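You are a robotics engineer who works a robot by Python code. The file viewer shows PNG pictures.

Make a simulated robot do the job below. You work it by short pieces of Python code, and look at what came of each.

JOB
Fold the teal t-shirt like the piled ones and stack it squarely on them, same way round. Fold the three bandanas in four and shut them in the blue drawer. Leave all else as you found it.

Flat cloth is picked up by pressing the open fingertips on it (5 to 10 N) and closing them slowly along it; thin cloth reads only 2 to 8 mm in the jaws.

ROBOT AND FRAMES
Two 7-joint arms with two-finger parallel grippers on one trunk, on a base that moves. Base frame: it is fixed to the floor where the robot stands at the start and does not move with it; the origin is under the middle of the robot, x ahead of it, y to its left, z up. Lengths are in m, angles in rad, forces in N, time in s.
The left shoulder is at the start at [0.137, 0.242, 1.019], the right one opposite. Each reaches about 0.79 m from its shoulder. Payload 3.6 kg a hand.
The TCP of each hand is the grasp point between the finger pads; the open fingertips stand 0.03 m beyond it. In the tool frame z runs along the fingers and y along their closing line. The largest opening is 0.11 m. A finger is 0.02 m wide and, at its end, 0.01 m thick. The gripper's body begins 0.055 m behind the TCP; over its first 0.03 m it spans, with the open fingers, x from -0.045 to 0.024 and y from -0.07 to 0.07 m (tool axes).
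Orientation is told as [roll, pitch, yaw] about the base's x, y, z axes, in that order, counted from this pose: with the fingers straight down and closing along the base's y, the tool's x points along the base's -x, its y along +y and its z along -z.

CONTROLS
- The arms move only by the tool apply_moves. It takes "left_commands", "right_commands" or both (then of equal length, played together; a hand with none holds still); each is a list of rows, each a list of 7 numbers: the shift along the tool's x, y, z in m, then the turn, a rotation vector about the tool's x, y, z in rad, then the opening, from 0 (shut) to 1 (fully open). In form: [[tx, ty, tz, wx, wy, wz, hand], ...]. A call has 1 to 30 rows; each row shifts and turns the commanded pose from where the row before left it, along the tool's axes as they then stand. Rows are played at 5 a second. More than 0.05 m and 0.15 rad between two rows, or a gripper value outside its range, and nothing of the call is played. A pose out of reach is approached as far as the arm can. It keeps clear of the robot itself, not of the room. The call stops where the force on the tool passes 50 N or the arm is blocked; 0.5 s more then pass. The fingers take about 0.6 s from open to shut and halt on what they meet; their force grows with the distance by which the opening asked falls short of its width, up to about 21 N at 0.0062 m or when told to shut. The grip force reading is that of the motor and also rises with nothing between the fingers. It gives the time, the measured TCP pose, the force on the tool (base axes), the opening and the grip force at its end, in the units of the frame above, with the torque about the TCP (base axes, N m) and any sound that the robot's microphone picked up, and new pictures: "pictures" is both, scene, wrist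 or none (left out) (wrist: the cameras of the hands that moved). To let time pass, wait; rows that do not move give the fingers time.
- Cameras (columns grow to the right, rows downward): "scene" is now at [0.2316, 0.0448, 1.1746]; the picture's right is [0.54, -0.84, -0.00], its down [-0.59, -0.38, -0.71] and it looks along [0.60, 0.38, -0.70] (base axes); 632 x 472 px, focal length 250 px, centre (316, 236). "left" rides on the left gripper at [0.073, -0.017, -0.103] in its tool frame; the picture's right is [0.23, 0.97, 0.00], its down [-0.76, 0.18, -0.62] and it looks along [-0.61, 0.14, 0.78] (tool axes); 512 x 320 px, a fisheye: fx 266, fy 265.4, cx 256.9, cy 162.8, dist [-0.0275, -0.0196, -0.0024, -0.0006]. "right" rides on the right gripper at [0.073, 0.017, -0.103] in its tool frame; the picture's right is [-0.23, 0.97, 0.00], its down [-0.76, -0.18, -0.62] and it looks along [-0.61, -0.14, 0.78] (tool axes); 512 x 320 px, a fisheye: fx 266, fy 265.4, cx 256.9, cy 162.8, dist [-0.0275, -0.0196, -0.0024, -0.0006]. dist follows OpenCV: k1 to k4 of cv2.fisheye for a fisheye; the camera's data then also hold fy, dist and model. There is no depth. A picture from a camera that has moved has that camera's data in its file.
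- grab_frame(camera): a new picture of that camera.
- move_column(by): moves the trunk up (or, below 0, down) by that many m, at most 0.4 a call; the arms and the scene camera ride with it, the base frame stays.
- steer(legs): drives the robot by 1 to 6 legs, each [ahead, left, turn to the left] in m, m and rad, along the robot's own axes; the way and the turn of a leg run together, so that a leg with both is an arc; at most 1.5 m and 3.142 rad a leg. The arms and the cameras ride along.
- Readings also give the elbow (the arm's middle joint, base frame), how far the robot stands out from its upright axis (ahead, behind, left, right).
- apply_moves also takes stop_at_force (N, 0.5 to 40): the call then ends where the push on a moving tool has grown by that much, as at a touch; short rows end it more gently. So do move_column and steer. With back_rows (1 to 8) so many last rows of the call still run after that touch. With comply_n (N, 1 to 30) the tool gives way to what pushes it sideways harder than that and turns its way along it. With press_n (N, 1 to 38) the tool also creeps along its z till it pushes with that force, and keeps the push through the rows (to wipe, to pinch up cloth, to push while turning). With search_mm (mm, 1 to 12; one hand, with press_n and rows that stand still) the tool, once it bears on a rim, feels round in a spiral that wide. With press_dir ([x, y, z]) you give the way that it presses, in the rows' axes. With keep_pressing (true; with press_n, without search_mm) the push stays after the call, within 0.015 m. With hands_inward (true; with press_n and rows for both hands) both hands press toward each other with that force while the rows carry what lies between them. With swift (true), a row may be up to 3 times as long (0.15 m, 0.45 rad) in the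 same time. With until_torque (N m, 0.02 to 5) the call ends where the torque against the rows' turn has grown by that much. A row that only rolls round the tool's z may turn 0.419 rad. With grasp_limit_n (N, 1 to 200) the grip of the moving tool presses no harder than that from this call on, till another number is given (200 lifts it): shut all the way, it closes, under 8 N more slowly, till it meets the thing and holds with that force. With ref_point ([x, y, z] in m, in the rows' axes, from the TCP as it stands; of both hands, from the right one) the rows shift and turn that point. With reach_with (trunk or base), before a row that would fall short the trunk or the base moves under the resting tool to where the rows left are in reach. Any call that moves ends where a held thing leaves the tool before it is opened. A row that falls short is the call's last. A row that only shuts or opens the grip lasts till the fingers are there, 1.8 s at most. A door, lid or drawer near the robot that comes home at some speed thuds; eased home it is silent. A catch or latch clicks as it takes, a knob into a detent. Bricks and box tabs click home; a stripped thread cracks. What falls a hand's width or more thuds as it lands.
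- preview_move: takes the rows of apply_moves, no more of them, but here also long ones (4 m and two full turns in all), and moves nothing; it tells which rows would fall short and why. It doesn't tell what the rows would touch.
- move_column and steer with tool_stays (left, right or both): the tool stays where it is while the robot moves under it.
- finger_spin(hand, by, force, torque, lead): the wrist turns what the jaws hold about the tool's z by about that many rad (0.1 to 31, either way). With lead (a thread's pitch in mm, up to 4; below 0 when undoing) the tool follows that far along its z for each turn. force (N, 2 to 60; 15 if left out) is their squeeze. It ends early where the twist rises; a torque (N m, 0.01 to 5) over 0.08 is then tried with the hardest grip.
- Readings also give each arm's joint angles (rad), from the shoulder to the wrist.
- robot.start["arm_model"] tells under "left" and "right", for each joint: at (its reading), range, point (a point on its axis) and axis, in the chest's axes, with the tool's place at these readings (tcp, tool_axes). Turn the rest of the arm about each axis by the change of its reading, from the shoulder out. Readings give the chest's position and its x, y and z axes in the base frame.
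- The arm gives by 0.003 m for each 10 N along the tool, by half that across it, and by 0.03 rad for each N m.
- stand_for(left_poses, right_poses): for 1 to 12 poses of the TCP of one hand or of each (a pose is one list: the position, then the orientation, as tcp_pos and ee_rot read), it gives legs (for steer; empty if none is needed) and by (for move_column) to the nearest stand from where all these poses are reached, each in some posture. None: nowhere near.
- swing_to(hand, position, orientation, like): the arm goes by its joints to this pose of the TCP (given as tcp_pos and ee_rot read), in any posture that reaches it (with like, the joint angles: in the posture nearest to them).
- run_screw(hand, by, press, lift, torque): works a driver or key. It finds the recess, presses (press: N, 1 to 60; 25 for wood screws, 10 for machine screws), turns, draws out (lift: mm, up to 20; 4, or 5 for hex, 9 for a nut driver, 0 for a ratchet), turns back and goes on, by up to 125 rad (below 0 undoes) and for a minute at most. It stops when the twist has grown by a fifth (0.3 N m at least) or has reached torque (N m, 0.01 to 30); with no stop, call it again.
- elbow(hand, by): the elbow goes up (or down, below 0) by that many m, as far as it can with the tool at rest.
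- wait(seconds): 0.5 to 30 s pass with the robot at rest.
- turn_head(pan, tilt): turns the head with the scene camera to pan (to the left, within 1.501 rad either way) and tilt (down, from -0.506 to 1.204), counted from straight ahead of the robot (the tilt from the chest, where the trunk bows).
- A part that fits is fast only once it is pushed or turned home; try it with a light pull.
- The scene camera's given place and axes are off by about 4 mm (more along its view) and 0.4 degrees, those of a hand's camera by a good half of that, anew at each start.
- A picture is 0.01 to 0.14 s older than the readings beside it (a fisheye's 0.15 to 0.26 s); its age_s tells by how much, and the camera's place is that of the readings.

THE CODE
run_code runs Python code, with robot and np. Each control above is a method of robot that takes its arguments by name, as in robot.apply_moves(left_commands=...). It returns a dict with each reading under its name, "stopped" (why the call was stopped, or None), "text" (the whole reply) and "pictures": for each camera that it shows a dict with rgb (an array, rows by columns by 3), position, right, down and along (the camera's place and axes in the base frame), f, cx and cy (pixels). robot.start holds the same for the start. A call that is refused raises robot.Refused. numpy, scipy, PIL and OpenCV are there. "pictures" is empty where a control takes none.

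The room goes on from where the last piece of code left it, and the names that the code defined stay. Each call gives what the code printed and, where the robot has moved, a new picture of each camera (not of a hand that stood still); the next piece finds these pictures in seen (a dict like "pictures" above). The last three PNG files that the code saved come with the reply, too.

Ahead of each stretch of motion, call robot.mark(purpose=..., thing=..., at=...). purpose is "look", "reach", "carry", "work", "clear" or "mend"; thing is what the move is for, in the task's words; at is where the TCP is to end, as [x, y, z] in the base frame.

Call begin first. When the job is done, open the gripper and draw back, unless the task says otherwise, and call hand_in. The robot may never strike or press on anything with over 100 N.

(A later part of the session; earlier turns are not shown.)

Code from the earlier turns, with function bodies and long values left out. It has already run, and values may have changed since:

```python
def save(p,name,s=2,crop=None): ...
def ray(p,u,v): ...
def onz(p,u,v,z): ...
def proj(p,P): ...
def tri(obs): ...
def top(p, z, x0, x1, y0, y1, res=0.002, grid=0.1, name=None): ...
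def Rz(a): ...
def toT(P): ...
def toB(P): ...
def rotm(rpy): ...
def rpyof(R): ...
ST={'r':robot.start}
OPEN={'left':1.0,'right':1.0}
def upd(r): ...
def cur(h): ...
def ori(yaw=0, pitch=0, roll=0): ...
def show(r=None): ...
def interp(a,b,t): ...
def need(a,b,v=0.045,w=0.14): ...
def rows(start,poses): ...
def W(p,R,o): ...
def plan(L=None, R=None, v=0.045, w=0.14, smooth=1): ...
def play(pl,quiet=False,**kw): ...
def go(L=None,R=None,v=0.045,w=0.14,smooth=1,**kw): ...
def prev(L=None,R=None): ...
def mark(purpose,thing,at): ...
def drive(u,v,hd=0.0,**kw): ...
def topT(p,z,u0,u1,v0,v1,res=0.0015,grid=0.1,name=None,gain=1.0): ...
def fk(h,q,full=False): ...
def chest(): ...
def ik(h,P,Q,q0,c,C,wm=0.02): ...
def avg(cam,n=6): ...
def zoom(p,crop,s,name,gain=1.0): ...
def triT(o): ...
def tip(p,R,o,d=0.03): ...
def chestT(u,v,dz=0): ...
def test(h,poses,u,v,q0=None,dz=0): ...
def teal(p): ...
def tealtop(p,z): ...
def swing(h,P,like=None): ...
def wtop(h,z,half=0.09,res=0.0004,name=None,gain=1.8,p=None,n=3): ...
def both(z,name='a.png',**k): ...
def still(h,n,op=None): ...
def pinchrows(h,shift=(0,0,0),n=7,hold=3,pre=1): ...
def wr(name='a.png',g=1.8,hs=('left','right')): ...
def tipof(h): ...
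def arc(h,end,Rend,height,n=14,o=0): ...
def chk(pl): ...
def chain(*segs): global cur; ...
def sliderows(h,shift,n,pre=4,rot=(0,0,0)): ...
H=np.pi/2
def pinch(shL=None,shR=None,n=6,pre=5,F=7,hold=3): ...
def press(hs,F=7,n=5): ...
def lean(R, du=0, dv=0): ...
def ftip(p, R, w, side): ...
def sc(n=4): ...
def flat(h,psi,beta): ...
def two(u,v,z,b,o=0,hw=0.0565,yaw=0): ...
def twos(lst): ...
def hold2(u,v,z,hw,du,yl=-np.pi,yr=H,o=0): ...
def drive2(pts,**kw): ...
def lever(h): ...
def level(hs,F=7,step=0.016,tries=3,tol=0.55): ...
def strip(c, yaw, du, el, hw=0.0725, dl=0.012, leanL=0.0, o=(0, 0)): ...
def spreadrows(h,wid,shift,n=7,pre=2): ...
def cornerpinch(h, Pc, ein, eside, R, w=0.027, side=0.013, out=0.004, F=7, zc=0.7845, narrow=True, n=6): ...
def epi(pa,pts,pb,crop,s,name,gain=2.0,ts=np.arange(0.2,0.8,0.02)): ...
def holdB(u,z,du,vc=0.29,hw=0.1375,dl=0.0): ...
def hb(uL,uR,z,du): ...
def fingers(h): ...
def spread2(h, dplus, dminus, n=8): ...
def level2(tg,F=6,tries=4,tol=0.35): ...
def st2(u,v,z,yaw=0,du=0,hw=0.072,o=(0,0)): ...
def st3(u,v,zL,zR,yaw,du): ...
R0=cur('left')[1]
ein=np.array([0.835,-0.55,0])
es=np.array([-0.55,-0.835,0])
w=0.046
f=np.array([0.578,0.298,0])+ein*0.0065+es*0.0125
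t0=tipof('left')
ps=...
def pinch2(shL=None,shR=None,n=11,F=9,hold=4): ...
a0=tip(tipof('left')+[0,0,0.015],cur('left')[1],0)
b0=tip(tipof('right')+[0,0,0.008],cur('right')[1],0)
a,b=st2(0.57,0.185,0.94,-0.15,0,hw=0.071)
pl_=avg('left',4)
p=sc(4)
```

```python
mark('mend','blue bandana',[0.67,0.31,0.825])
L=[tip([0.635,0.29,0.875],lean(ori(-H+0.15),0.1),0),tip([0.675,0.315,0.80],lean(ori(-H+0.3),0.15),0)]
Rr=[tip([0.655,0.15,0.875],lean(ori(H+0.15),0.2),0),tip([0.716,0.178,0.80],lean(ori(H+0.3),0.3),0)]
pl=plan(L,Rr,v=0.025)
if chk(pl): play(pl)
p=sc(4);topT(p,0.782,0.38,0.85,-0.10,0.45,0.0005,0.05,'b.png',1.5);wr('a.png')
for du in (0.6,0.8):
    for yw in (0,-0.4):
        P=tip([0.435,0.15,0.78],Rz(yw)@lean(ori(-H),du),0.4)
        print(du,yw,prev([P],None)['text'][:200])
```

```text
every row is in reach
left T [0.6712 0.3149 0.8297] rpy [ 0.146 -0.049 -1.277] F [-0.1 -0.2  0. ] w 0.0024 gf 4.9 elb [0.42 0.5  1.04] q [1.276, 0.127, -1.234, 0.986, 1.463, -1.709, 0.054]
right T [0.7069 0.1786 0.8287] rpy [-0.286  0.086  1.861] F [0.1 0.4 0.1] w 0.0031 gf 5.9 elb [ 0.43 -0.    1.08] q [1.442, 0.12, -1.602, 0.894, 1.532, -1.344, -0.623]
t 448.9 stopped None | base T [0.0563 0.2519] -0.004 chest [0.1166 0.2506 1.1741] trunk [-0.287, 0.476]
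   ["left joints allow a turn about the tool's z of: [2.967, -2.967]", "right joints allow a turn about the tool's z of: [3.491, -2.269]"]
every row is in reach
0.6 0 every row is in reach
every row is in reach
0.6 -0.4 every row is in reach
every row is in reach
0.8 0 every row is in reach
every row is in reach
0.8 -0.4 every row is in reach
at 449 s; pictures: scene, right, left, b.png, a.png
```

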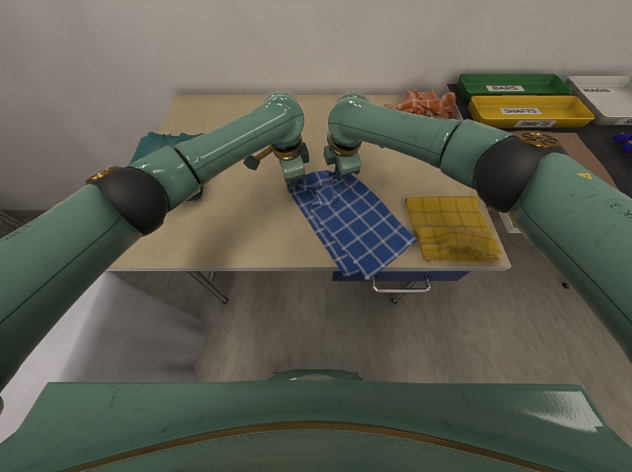

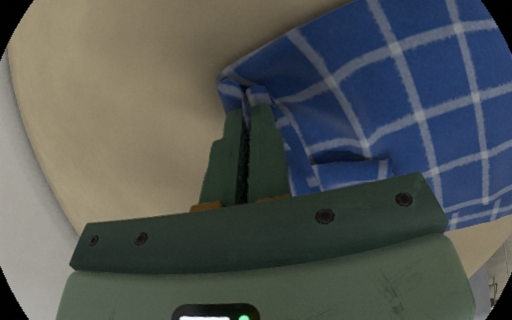

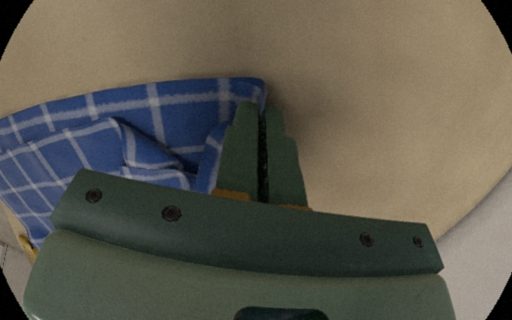

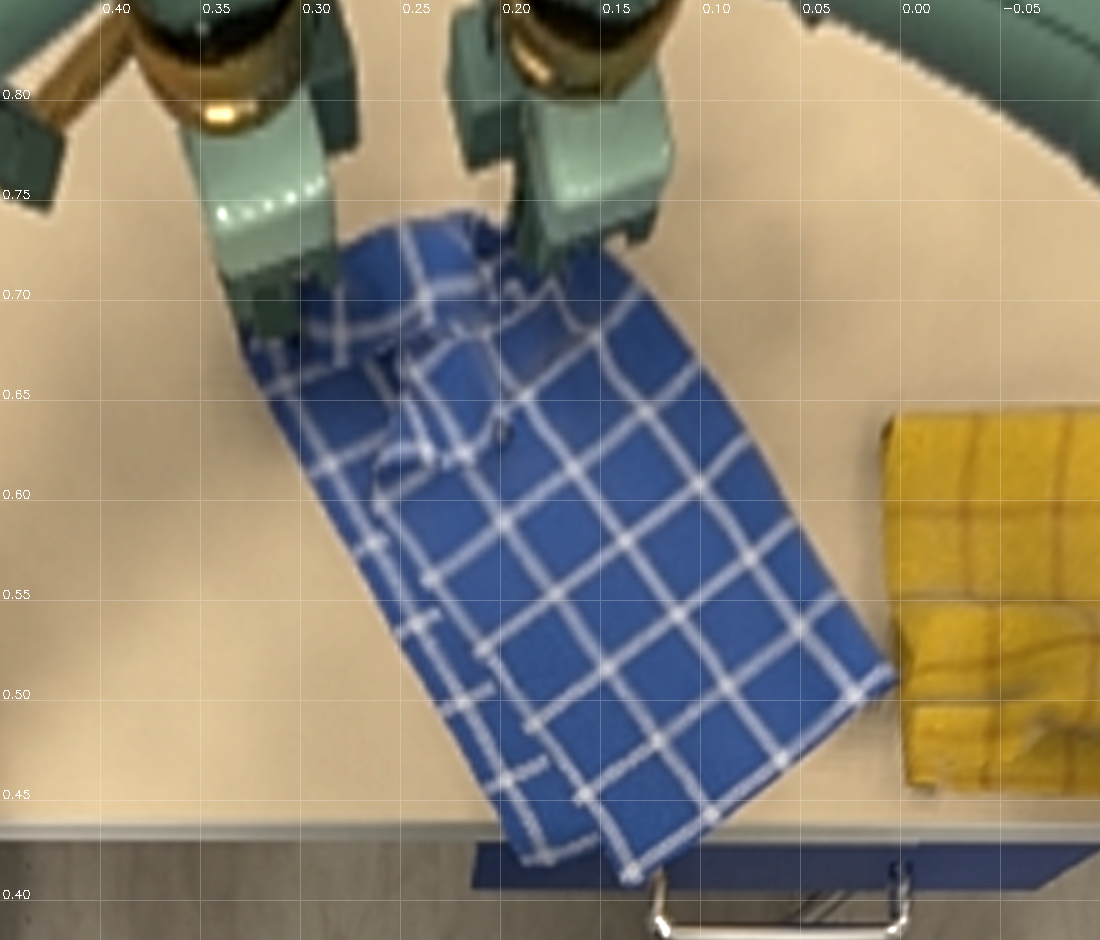

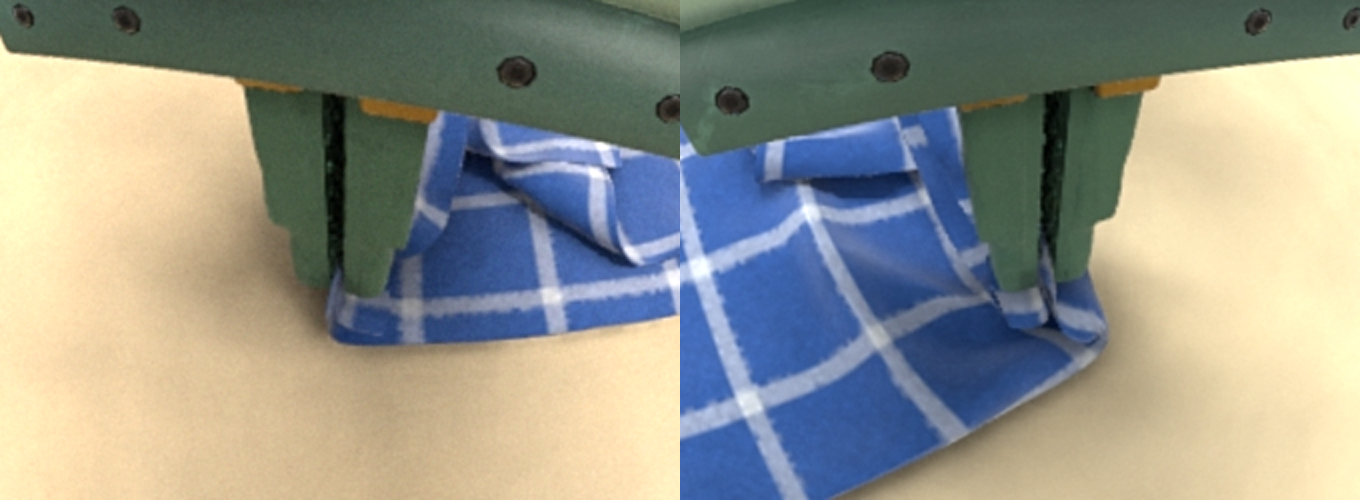

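```python
for nm,px in (('Q',(366.5,279.5)),('P',(341.5,274)),('F',(417,240))): print(nm,toT(onz(p,*px,0.777)).round(3))
zoom(p,(325,245,400,295),14,'a.png',2.0)
qR=np.array(ST['r']['right_joint angles']);qL=np.array(ST['r']['left_joint angles'])
q0=np.array([0.9,0.5,-1.0,2.0,1.0,-1.0,-2.0])
for yw in (0,0.3,0.55):
    test('right',[tip([0.43,0.135,0.78],Rz(yw)@lean(ori(3*H),0.75),0.4)],0.056,0.252,q0=q0)
    test('right',[tip([0.43,0.135,0.78],Rz(yw)@lean(ori(H),0.75),0.4)],0.056,0.252,q0=qR)
for yw in (0,-0.3,0.3):
    test('left',[tip([0.435,0.19,0.78],Rz(yw)@lean(ori(-H),0.75),0.4)],0.056,0.252,q0=qL)
```

```text
Q [0.41  0.135 0.777]
P [0.423 0.191 0.777]
F [ 0.512 -0.001  0.777]
  r [0.41  0.135 0.802] err 0.000 0.00 [ 0.94  0.62 -1.8   2.3   0.6  -2.07 -2.26] marg 0.22 elb [ 0.32 -0.15  0.98]
  r [0.41  0.135 0.802] err 0.000 0.00 [ 0.12  0.48 -0.95  2.3   0.16 -1.79  0.  ] marg 0.22 elb [ 0.14 -0.11  0.88]
  r [0.41  0.129 0.802] err 0.000 0.00 [ 1.16  0.74 -2.03  2.34  0.39 -1.65 -2.53] marg 0.17 elb [ 0.34 -0.18  1.03]
  r [0.41  0.129 0.802] err 0.000 0.00 [ 0.11  0.63 -0.89  2.34  0.26 -1.48 -0.34] marg 0.17 elb [ 0.14 -0.16  0.91]
  r [0.413 0.124 0.802] err 0.000 0.00 [ 1.37  0.8  -2.22  2.34  0.22 -1.28 -2.72] marg 0.17 elb [ 0.35 -0.2   1.07]
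  r [0.413 0.124 0.802] err 0.000 0.00 [ 0.21  0.8  -0.92  2.34  0.4  -1.24 -0.56] marg 0.17 elb [ 0.16 -0.2   0.94]
  l [0.415 0.19  0.802] err 0.000 0.00 [ 0.33 -0.03 -1.21  1.85  0.11 -2.01  0.2 ] marg 0.37 elb [0.2  0.46 0.87]
  l [0.415 0.196 0.802] err 0.000 0.00 [ 0.38  0.12 -1.23  1.98  0.21 -1.8  -0.08] marg 0.53 elb [0.21 0.5  0.87]
  l [0.415 0.184 0.802] err 0.000 0.00 [ 0.31 -0.18 -1.18  1.68  0.09 -2.22  0.52] marg 0.22 elb [0.19 0.41 0.87]
at 449 s; pictures: a.png
```

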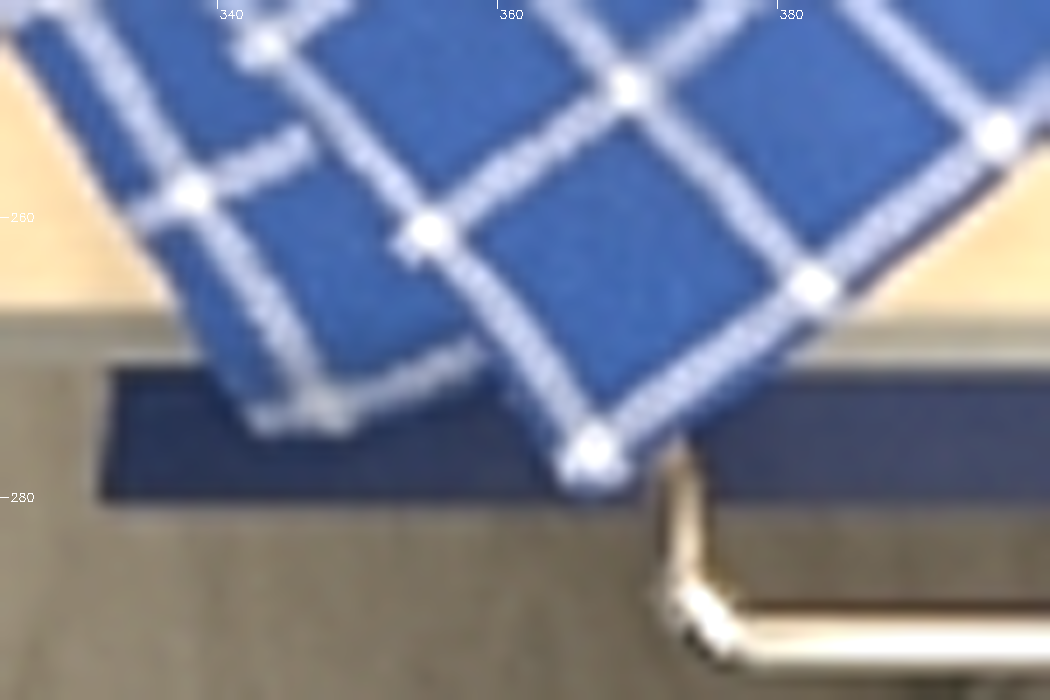

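```python
mark('clear','blue bandana',[0.675,0.315,0.87])
RL0=cur('left')[1];RR0=cur('right')[1];tl=tipof('left');tr=tipof('right')
seg1=([tip(tl,RL0,0.15),tip(tl+[0,0,0.04],RL0,0.3)],[tip(tr,RR0,0.15),tip(tr+[0,0,0.04],RR0,0.3)],0.02)
RQ=lean(ori(3*H),0.75);RP=lean(ori(-H),0.75)
L=[tip([0.60,0.36,0.87],lean(ori(-H),0.2),0.4),tip([0.50,0.38,0.87],lean(ori(-H),0.45),0.5),tip([0.43,0.37,0.85],Rz(-0.2)@lean(ori(-H),0.6),0.5)]
Rr=[tip([0.59,0.13,0.875],lean(ori(2.85),0.35),0.4),tip([0.46,0.12,0.865],lean(ori(3.85),0.55),0.5),tip([0.395,0.13,0.815],RQ,0.5)]
pl=chain(seg1,(L,Rr,0.04));print(len(pl['left']))
if chk(pl):
    play({h:x[:len(plan(*seg1[:2],v=0.02)['left'])] for h,x in pl.items()},quiet=True)
    mark('reach','blue bandana overhanging corner',[0.375,0.13,0.837])
    go(L,Rr,v=0.04,w=0.145)
pr_=avg('right',5);p=sc(4)
zoom(pr_,(150,10,400,210),4,'a.png',2.2);wtop('right',0.78,half=0.08,res=0.0002,name='b.png',p=pr_)
```

```text
26
right hand would fall short: row 25, 26 (row 25: the arm would meet the robot's body; short by 0.012 m and 0.14 rad; the last pose is in reach with the trunk moved by 0.05 m; with reach_with the robot looks for a place from which the rows are in reach)
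at 449 s; pictures: scene, a.png, b.png
```

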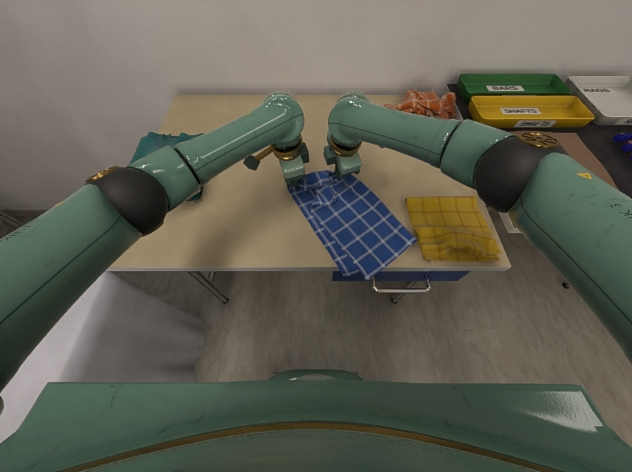

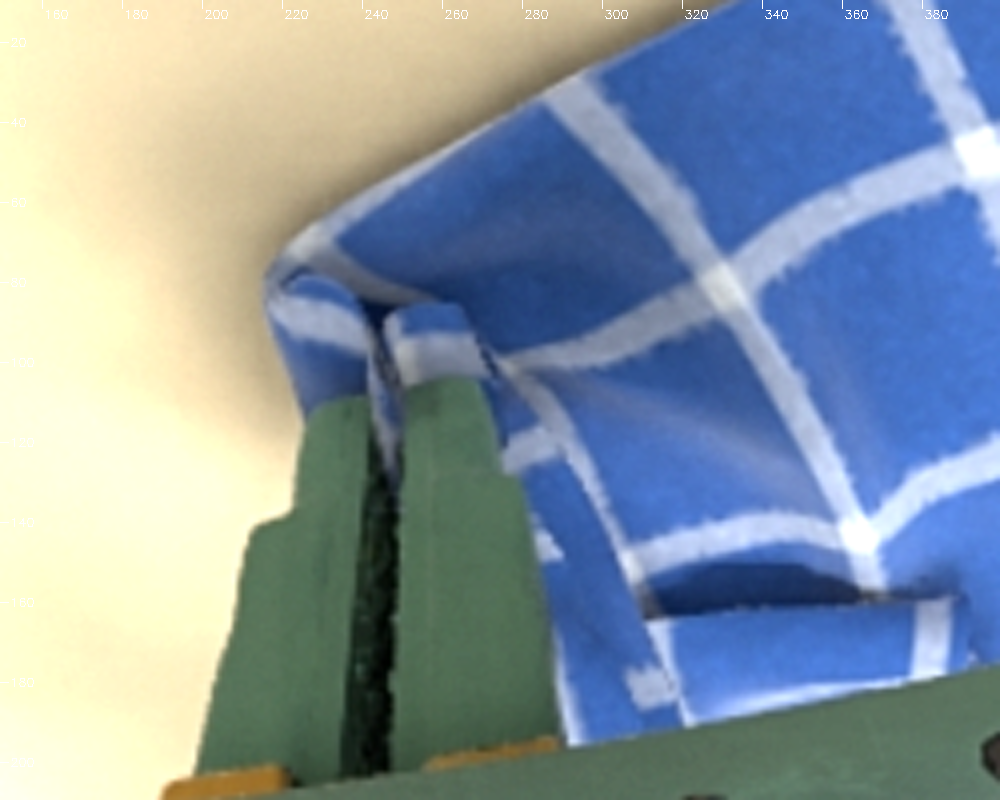

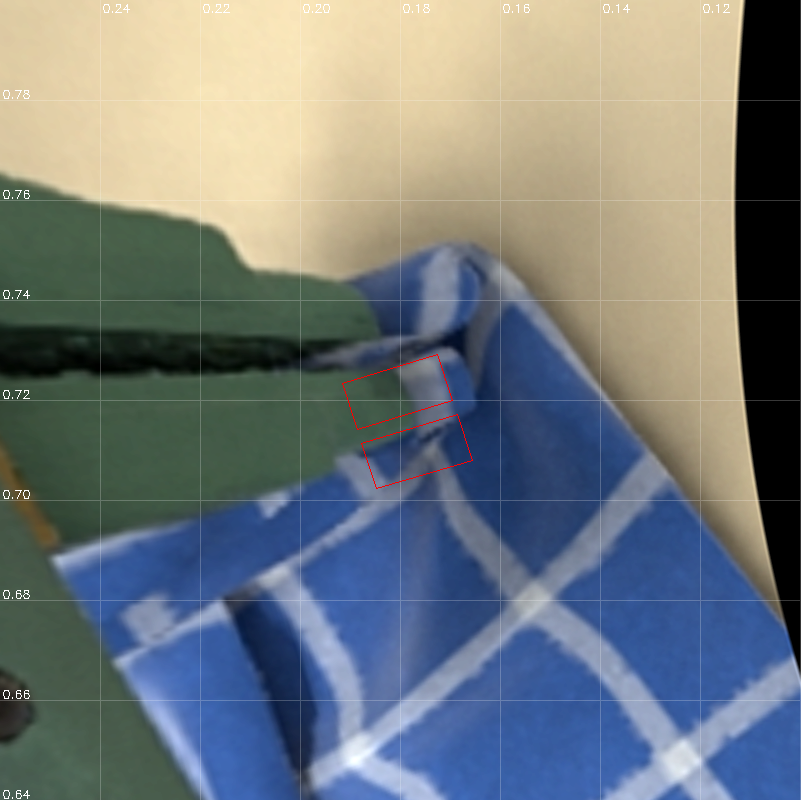

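```python
mark('clear','blue bandana',[0.675,0.315,0.88])
go([tip(tl,RL0,0.15),tip(tl+[0,0,0.055],RL0,0.3)],[tip(tr,RR0,0.15),tip(tr+[0,0,0.055],RR0,0.3)],v=0.02,quiet=True)
mark('reach','blue bandana overhanging corner',[0.375,0.13,0.837])
drive(-0.02,0.252)
L=[tip([0.54,0.35,0.87],lean(ori(-H),0.3),0.4),tip([0.48,0.37,0.865],lean(ori(-H),0.5),0.5),tip([0.42,0.36,0.845],Rz(-0.2)@lean(ori(-H),0.65),0.5)]
Rr=[tip([0.55,0.14,0.875],lean(ori(2.85),0.4),0.4),tip([0.46,0.125,0.86],lean(ori(3.85),0.55),0.5),tip([0.395,0.13,0.815],RQ,0.5)]
pl=plan(L,Rr,v=0.04,w=0.145)
if chk(pl): play(pl)
pr_=avg('right',5);p=sc(4)
zoom(pr_,(150,10,400,210),4,'a.png',2.2);wtop('right',0.78,half=0.08,res=0.0002,name='b.png',p=pr_)
```

```text
left T [0.5946 0.3175 0.8854] rpy [ 0.15  -0.049 -1.272] F [0.  0.  0.3] w 0.0334 gf 0.0 elb [0.35 0.52 1.06] q [1.349, 0.161, -1.204, 1.093, 1.578, -1.868, 0.166]
right T [0.6306 0.1809 0.8847] rpy [-0.29   0.084  1.863] F [-0.1  0.3  0.1] w 0.0331 gf 0.1 elb [ 0.37 -0.02  1.11] q [1.545, 0.173, -1.6, 1.019, 1.63, -1.456, -0.541]
t 451.6 stopped None | base T [-0.0194  0.2523] -0.005 chest [0.0399 0.251  1.174 ] trunk [-0.287, 0.476]
every row is in reach
left T [0.4026 0.3637 0.8691] rpy [ 0.647  0.002 -1.774] F [ 0.2 -0.6 -0.2] w 0.054 gf 0.1 elb [0.26 0.67 1.01] q [1.025, 0.709, -1.436, 2.32, 0.902, -1.834, 0.328]
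right T [0.3751 0.1292 0.8366] rpy [ 0.749  0.002 -1.567] F [0.3 0.4 0.2] w 0.056 gf 0.0 elb [ 0.34 -0.11  1.1 ] q [1.557, 0.476, -2.232, 2.32, 0.864, -1.904, -1.932]
t 456.4 stopped None | base T [-0.0194  0.2523] -0.005 chest [0.0412 0.2511 1.1737] trunk [-0.287, 0.476]
   ["left joints allow a turn about the tool's z of: [4.014, -3.84]", "right joints allow a turn about the tool's z of: [6.283, -1.396]"]
at 456 s; pictures: scene, right, left, a.png, b.png
```

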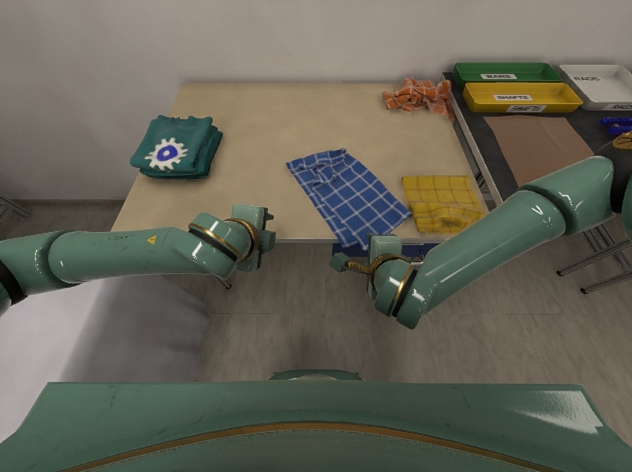

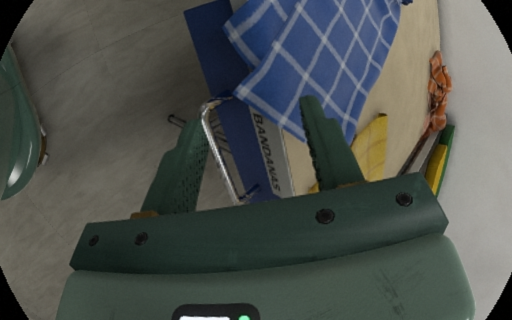

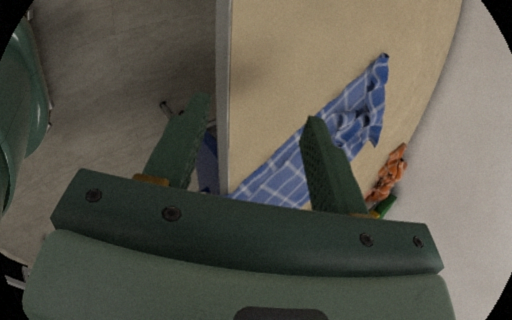

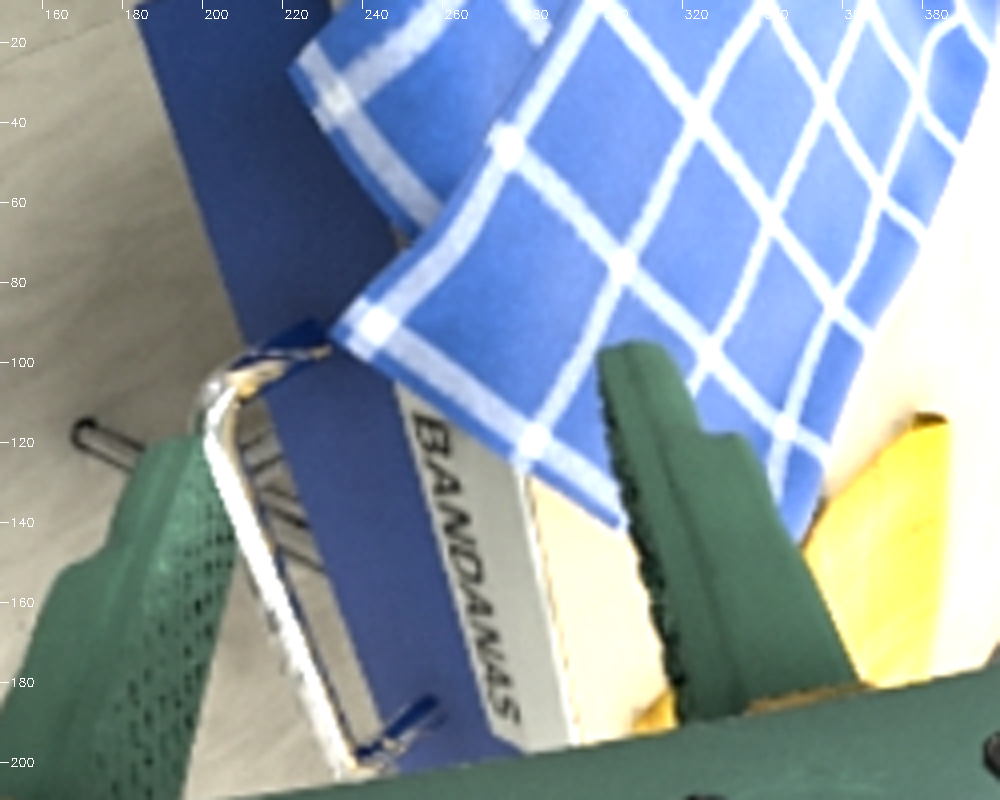

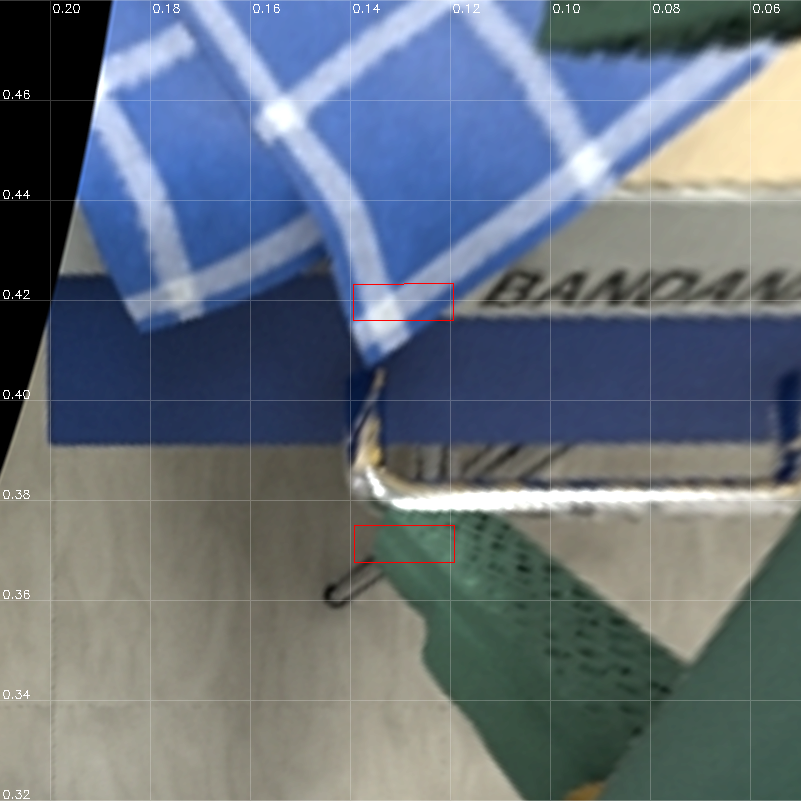

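```python
mark('reach','blue bandana overhanging corner',[0.418,0.13,0.805])
go(None,[tip([0.402,0.130,0.781],RQ,0.5),tip([0.438,0.130,0.7825],RQ,0.5)],v=0.015,quiet=True)
r=upd(robot.apply_moves(right_commands=[[0,0,0,0,0,0,o] for o in (0.38,0.26,0.14,0.05,0,0,0)]));OPEN['right']=0;show()
pr_=avg('right',3);zoom(pr_,(150,10,400,210),4,'a.png',2.2)
```

```text
left T [0.403  0.3637 0.8692] rpy [ 0.647  0.002 -1.774] F [ 0.2 -0.4 -0.3] w 0.054 gf 0.1 elb [0.26 0.67 1.01] q [1.025, 0.709, -1.435, 2.32, 0.904, -1.836, 0.328]
right T [0.4182 0.1302 0.8044] rpy [ 0.747  0.    -1.579] F [-0.   0.3  0.6] w 0.002 gf 11.7 elb [ 0.34 -0.11  1.09] q [1.515, 0.476, -2.206, 2.124, 0.759, -1.693, -2.087]
t 460.3 stopped None | base T [-0.0194  0.2523] -0.005 chest [0.0412 0.2511 1.1734] trunk [-0.287, 0.476]
   ["right joints allow a turn about the tool's z of: [6.109, -1.222]"]
at 461 s; pictures: scene, right, a.png
```

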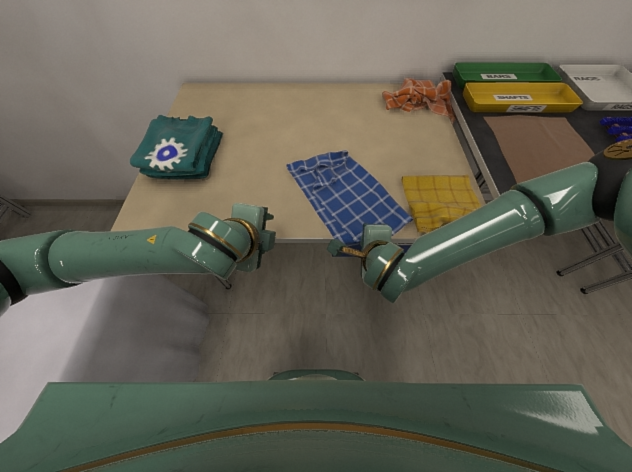

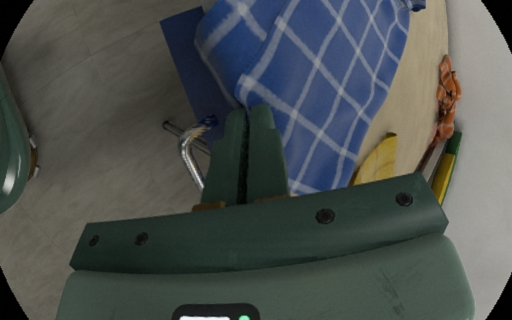

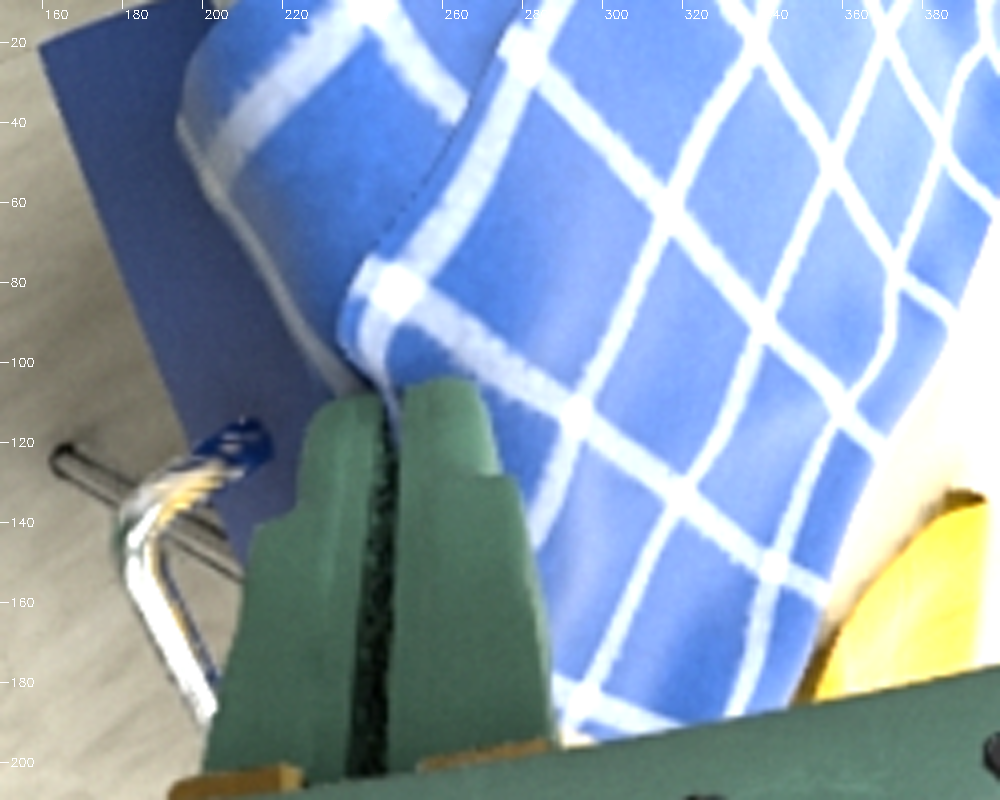

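```python
mark('work','blue bandana',[0.45,0.0,0.94])
Rr=[tip([0.44,0.115,0.825],lean(ori(3*H-0.5),0.72),0),tip([0.455,0.06,0.89],Rz(0.15)@lean(ori(np.pi),0.6),0),tip([0.475,0.01,0.915],Rz(0.35)@lean(ori(H),0.55),0)]
RP=Rz(-0.1)@lean(ori(-H),0.75)
L=[tip([0.41,0.35,0.84],Rz(-0.2)@lean(ori(-H),0.68),0.5),tip([0.395,0.29,0.825],Rz(-0.15)@lean(ori(-H),0.72),0.5),tip([0.385,0.195,0.805],RP,0.5)]
pl=plan(L,Rr,v=0.04,w=0.145);print(len(pl['left']))
if chk(pl): play(pl)
pl_=avg('left',5);p=sc(4)
zoom(pl_,(130,10,380,210),4,'a.png',2.2);wtop('left',0.78,half=0.08,res=0.0002,name='b.png',p=pl_);zoom(p,(270,130,470,290),5,'c.png',1.8)
```

```text
21
every row is in reach
left T [0.3652 0.1965 0.8268] rpy [ 0.75  -0.004 -1.67 ] F [ 0.1 -0.5 -0.1] w 0.054 gf 0.1 elb [0.26 0.5  0.93] q [0.833, 0.103, -1.539, 1.927, 0.691, -2.178, 0.644]
right T [0.4604 0.0051 0.9417] rpy [-0.551  0.004  1.924] F [0.4 0.1 0. ] w 0.002 gf 12.0 elb [ 0.2  -0.27  1.13] q [1.477, 1.169, -1.527, 2.236, 1.328, -1.279, -0.379]
t 465.4 stopped None | base T [-0.0194  0.2523] -0.005 chest [0.0411 0.2508 1.1737] trunk [-0.287, 0.476]
   ["left joints allow a turn about the tool's z of: [4.363, -2.269]", "right joints allow a turn about the tool's z of: [3.316, -2.618]"]
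at 466 s; pictures: scene, right, left, a.png, b.png, c.png
```

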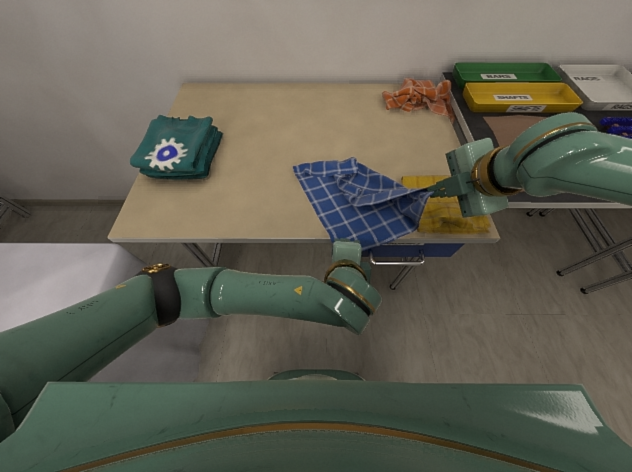

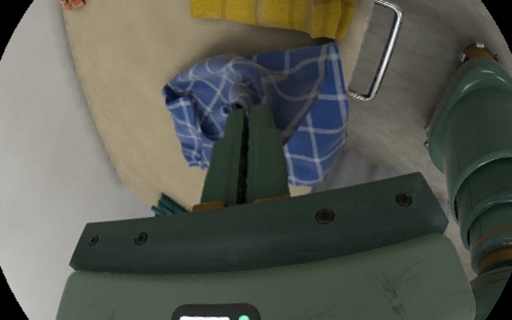

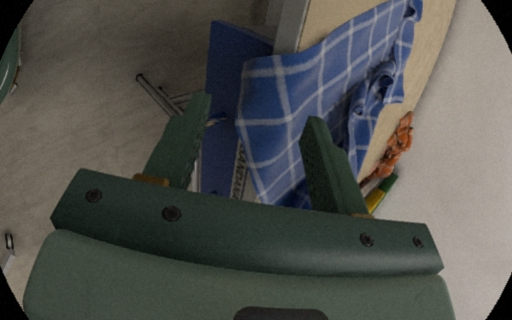

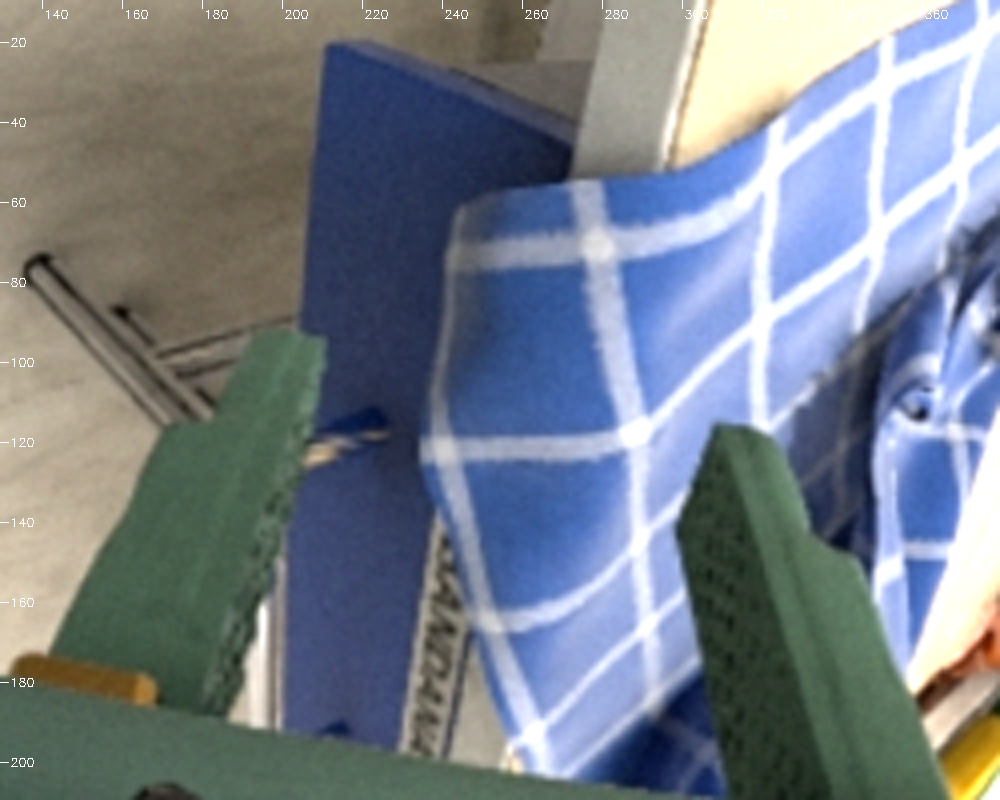

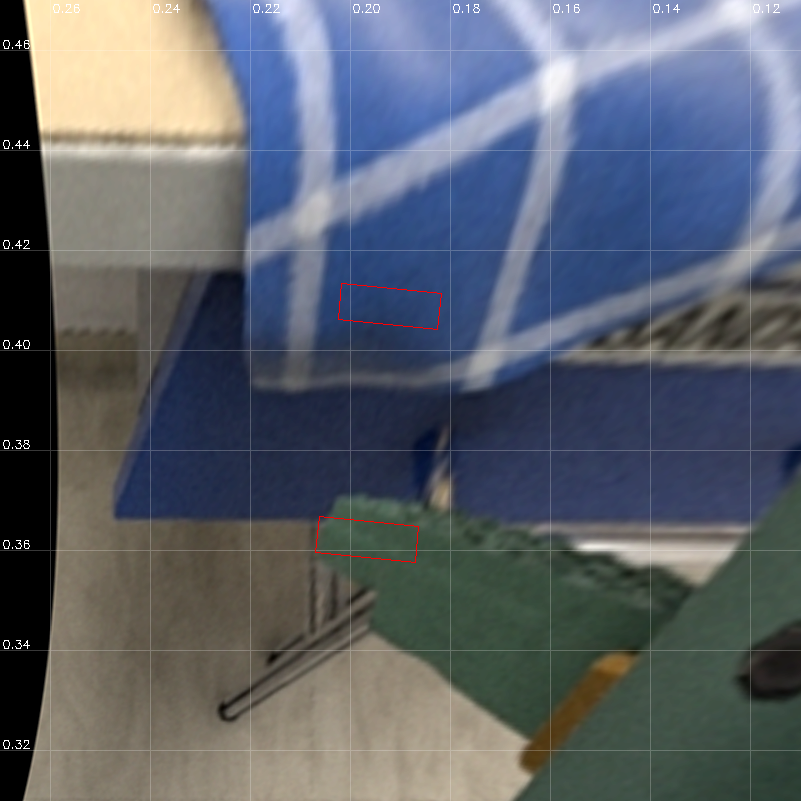

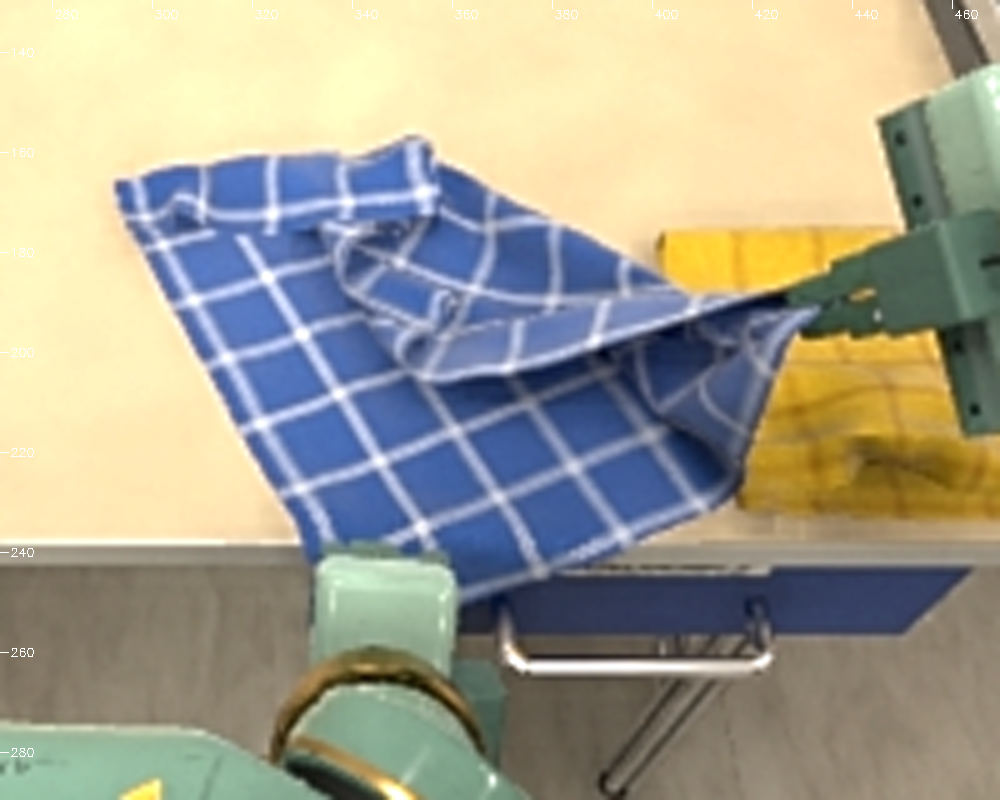

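```python
mark('mend','blue bandana overhanging corner',[0.47,0.22,0.81])
Rs=Rz(-0.1)@lean(ori(-H),0.65)
go([tip([0.425,0.20,0.815],Rs,0.15),tip([0.458,0.203,0.80],Rs,0.03),tip([0.458,0.203,0.7885],Rs,0.03)],None,v=0.02,quiet=True)
pd=[float(x) for x in cur('left')[1].T@np.array([0,0,-1.])]
r=upd(robot.apply_moves(left_commands=sliderows('left',(0.040,0.012,0),5,pre=3),press_n=3,press_dir=pd));print(r['left_force'],tipof('left'))
mark('reach','blue bandana overhanging corner',[0.37,0.205,0.827])
t=tipof('left')
go([tip(t+[-0.005,0,0.022],Rs,0.1),tip([0.43,0.208,0.83],RP,0.4),tip([0.388,0.205,0.805],RP,0.5)],None,v=0.03)
pl_=avg('left',5);p=sc(4)
zoom(pl_,(130,10,380,210),4,'a.png',2.2);wtop('left',0.78,half=0.08,res=0.0002,name='b.png',p=pl_)
```

```text
[-0.2, -0.8, 3.5] [0.4972 0.2145 0.7873]
left T [0.3683 0.2086 0.8259] rpy [ 0.75   0.    -1.675] F [ 0.3 -0.5 -0.1] w 0.0546 gf 0.0 elb [0.25 0.51 0.93] q [0.827, 0.145, -1.527, 1.958, 0.682, -2.164, 0.618]
right T [0.4606 0.005  0.9418] rpy [-0.552  0.005  1.926] F [0.1 0.3 0.1] w 0.002 gf 12.3 elb [ 0.2  -0.27  1.13] q [1.478, 1.169, -1.527, 2.236, 1.328, -1.281, -0.38]
t 471.3 stopped None | base T [-0.0194  0.2523] -0.005 chest [0.0412 0.2509 1.1735] trunk [-0.287, 0.476]
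   ["left joints allow a turn about the tool's z of: [4.363, -2.269]"]
at 471 s; pictures: scene, left, a.png, b.png
```

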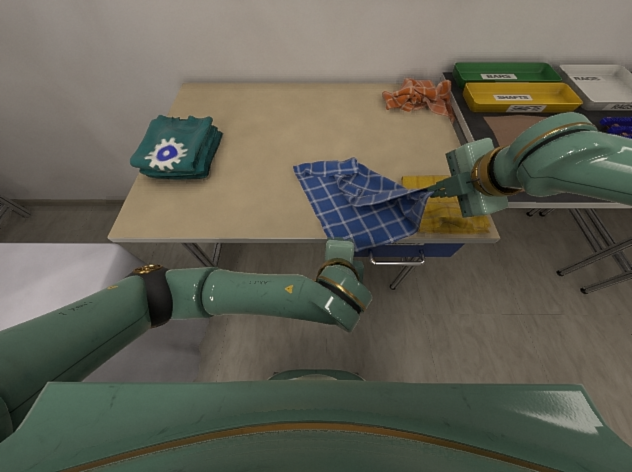

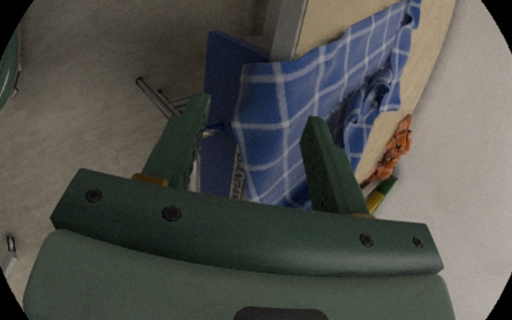

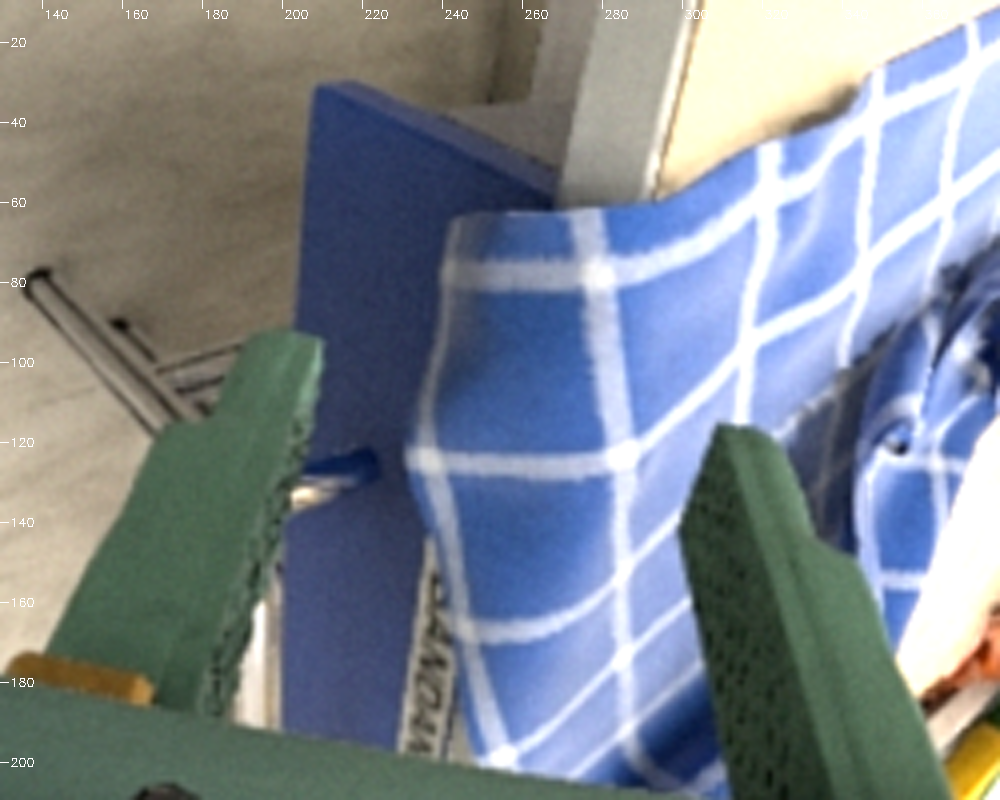

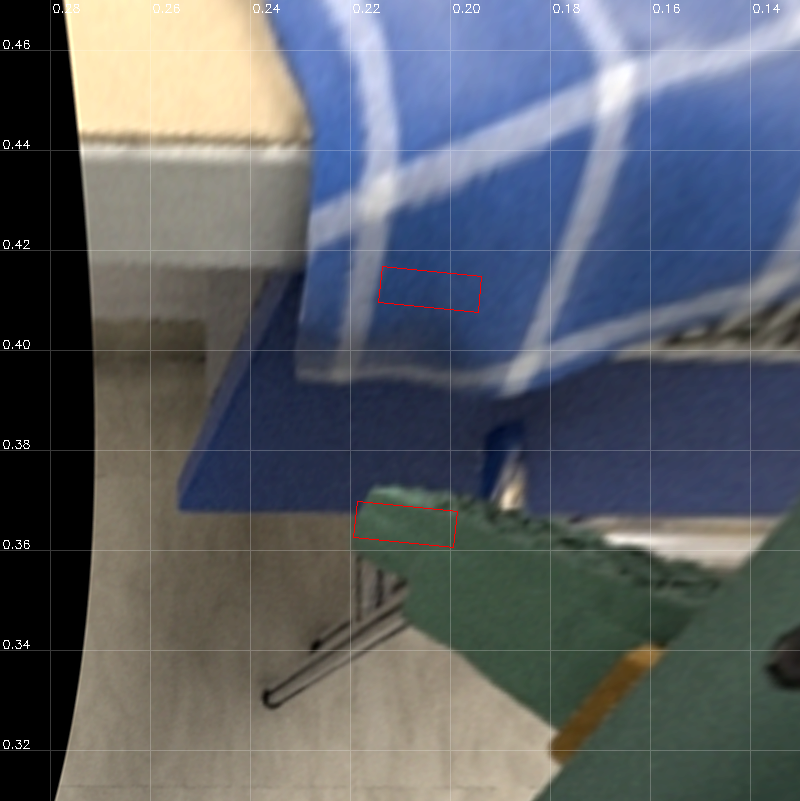

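```python
topT(p,0.782,0.38,0.80,-0.05,0.42,0.0005,0.05,'b.png',1.5)
print(prev([tip([0.66,0.315,0.783],lean(ori(-H+0.3),0.3),0)],None)['text'][:200])
```

```text
every row is in reach
every row is in reach
at 471 s; pictures: scene, b.png
```

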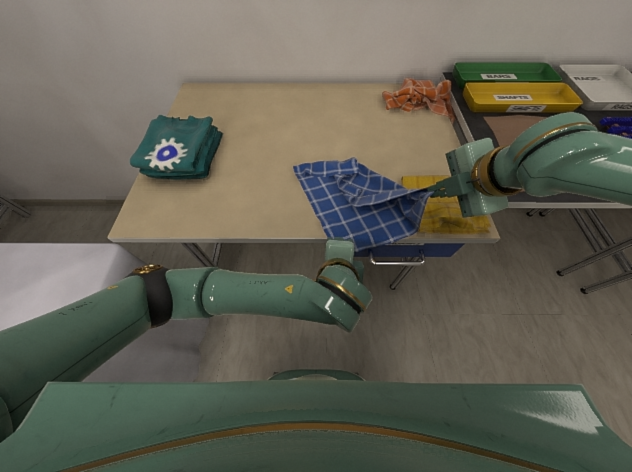

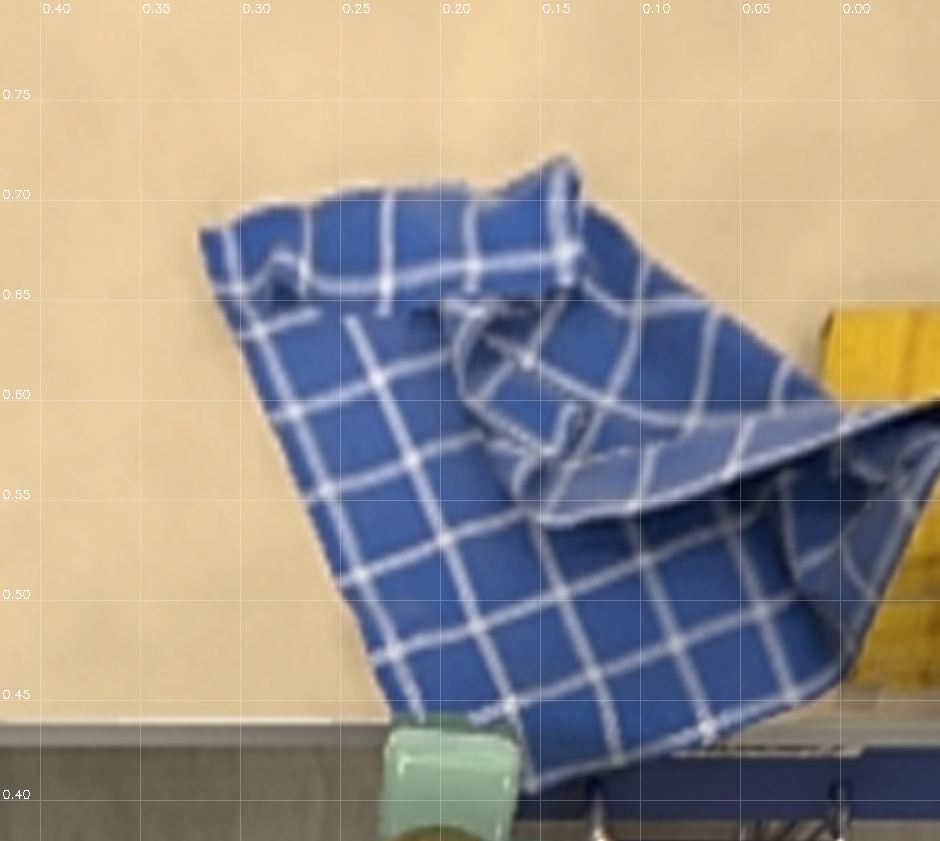

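```python
mark('mend','blue bandana overhanging corner',[0.655,0.288,0.812])
Rs=lean(ori(-H+0.2),0.25)
go([tip([0.46,0.225,0.83],lean(ori(-H),0.55),0.2),tip([0.60,0.268,0.812],Rs,0.02),tip([0.617,0.272,0.797],Rs,0.02),tip([0.617,0.272,0.7855],Rs,0.02)],None,v=0.03,quiet=True)
pd=[float(x) for x in cur('left')[1].T@np.array([0,0,-1.])]
r=upd(robot.apply_moves(left_commands=sliderows('left',(0.040,0.015,0),6,pre=3),press_n=4,press_dir=pd));print(r['left_force'],tipof('left'))
p=sc(3);topT(p,0.782,0.38,0.80,-0.05,0.42,0.0005,0.05,'b.png',1.5)
```

```text
[-0.4, -1.0, 3.8] [0.6553 0.2886 0.785 ]
at 477 s; pictures: scene, left, b.png
```

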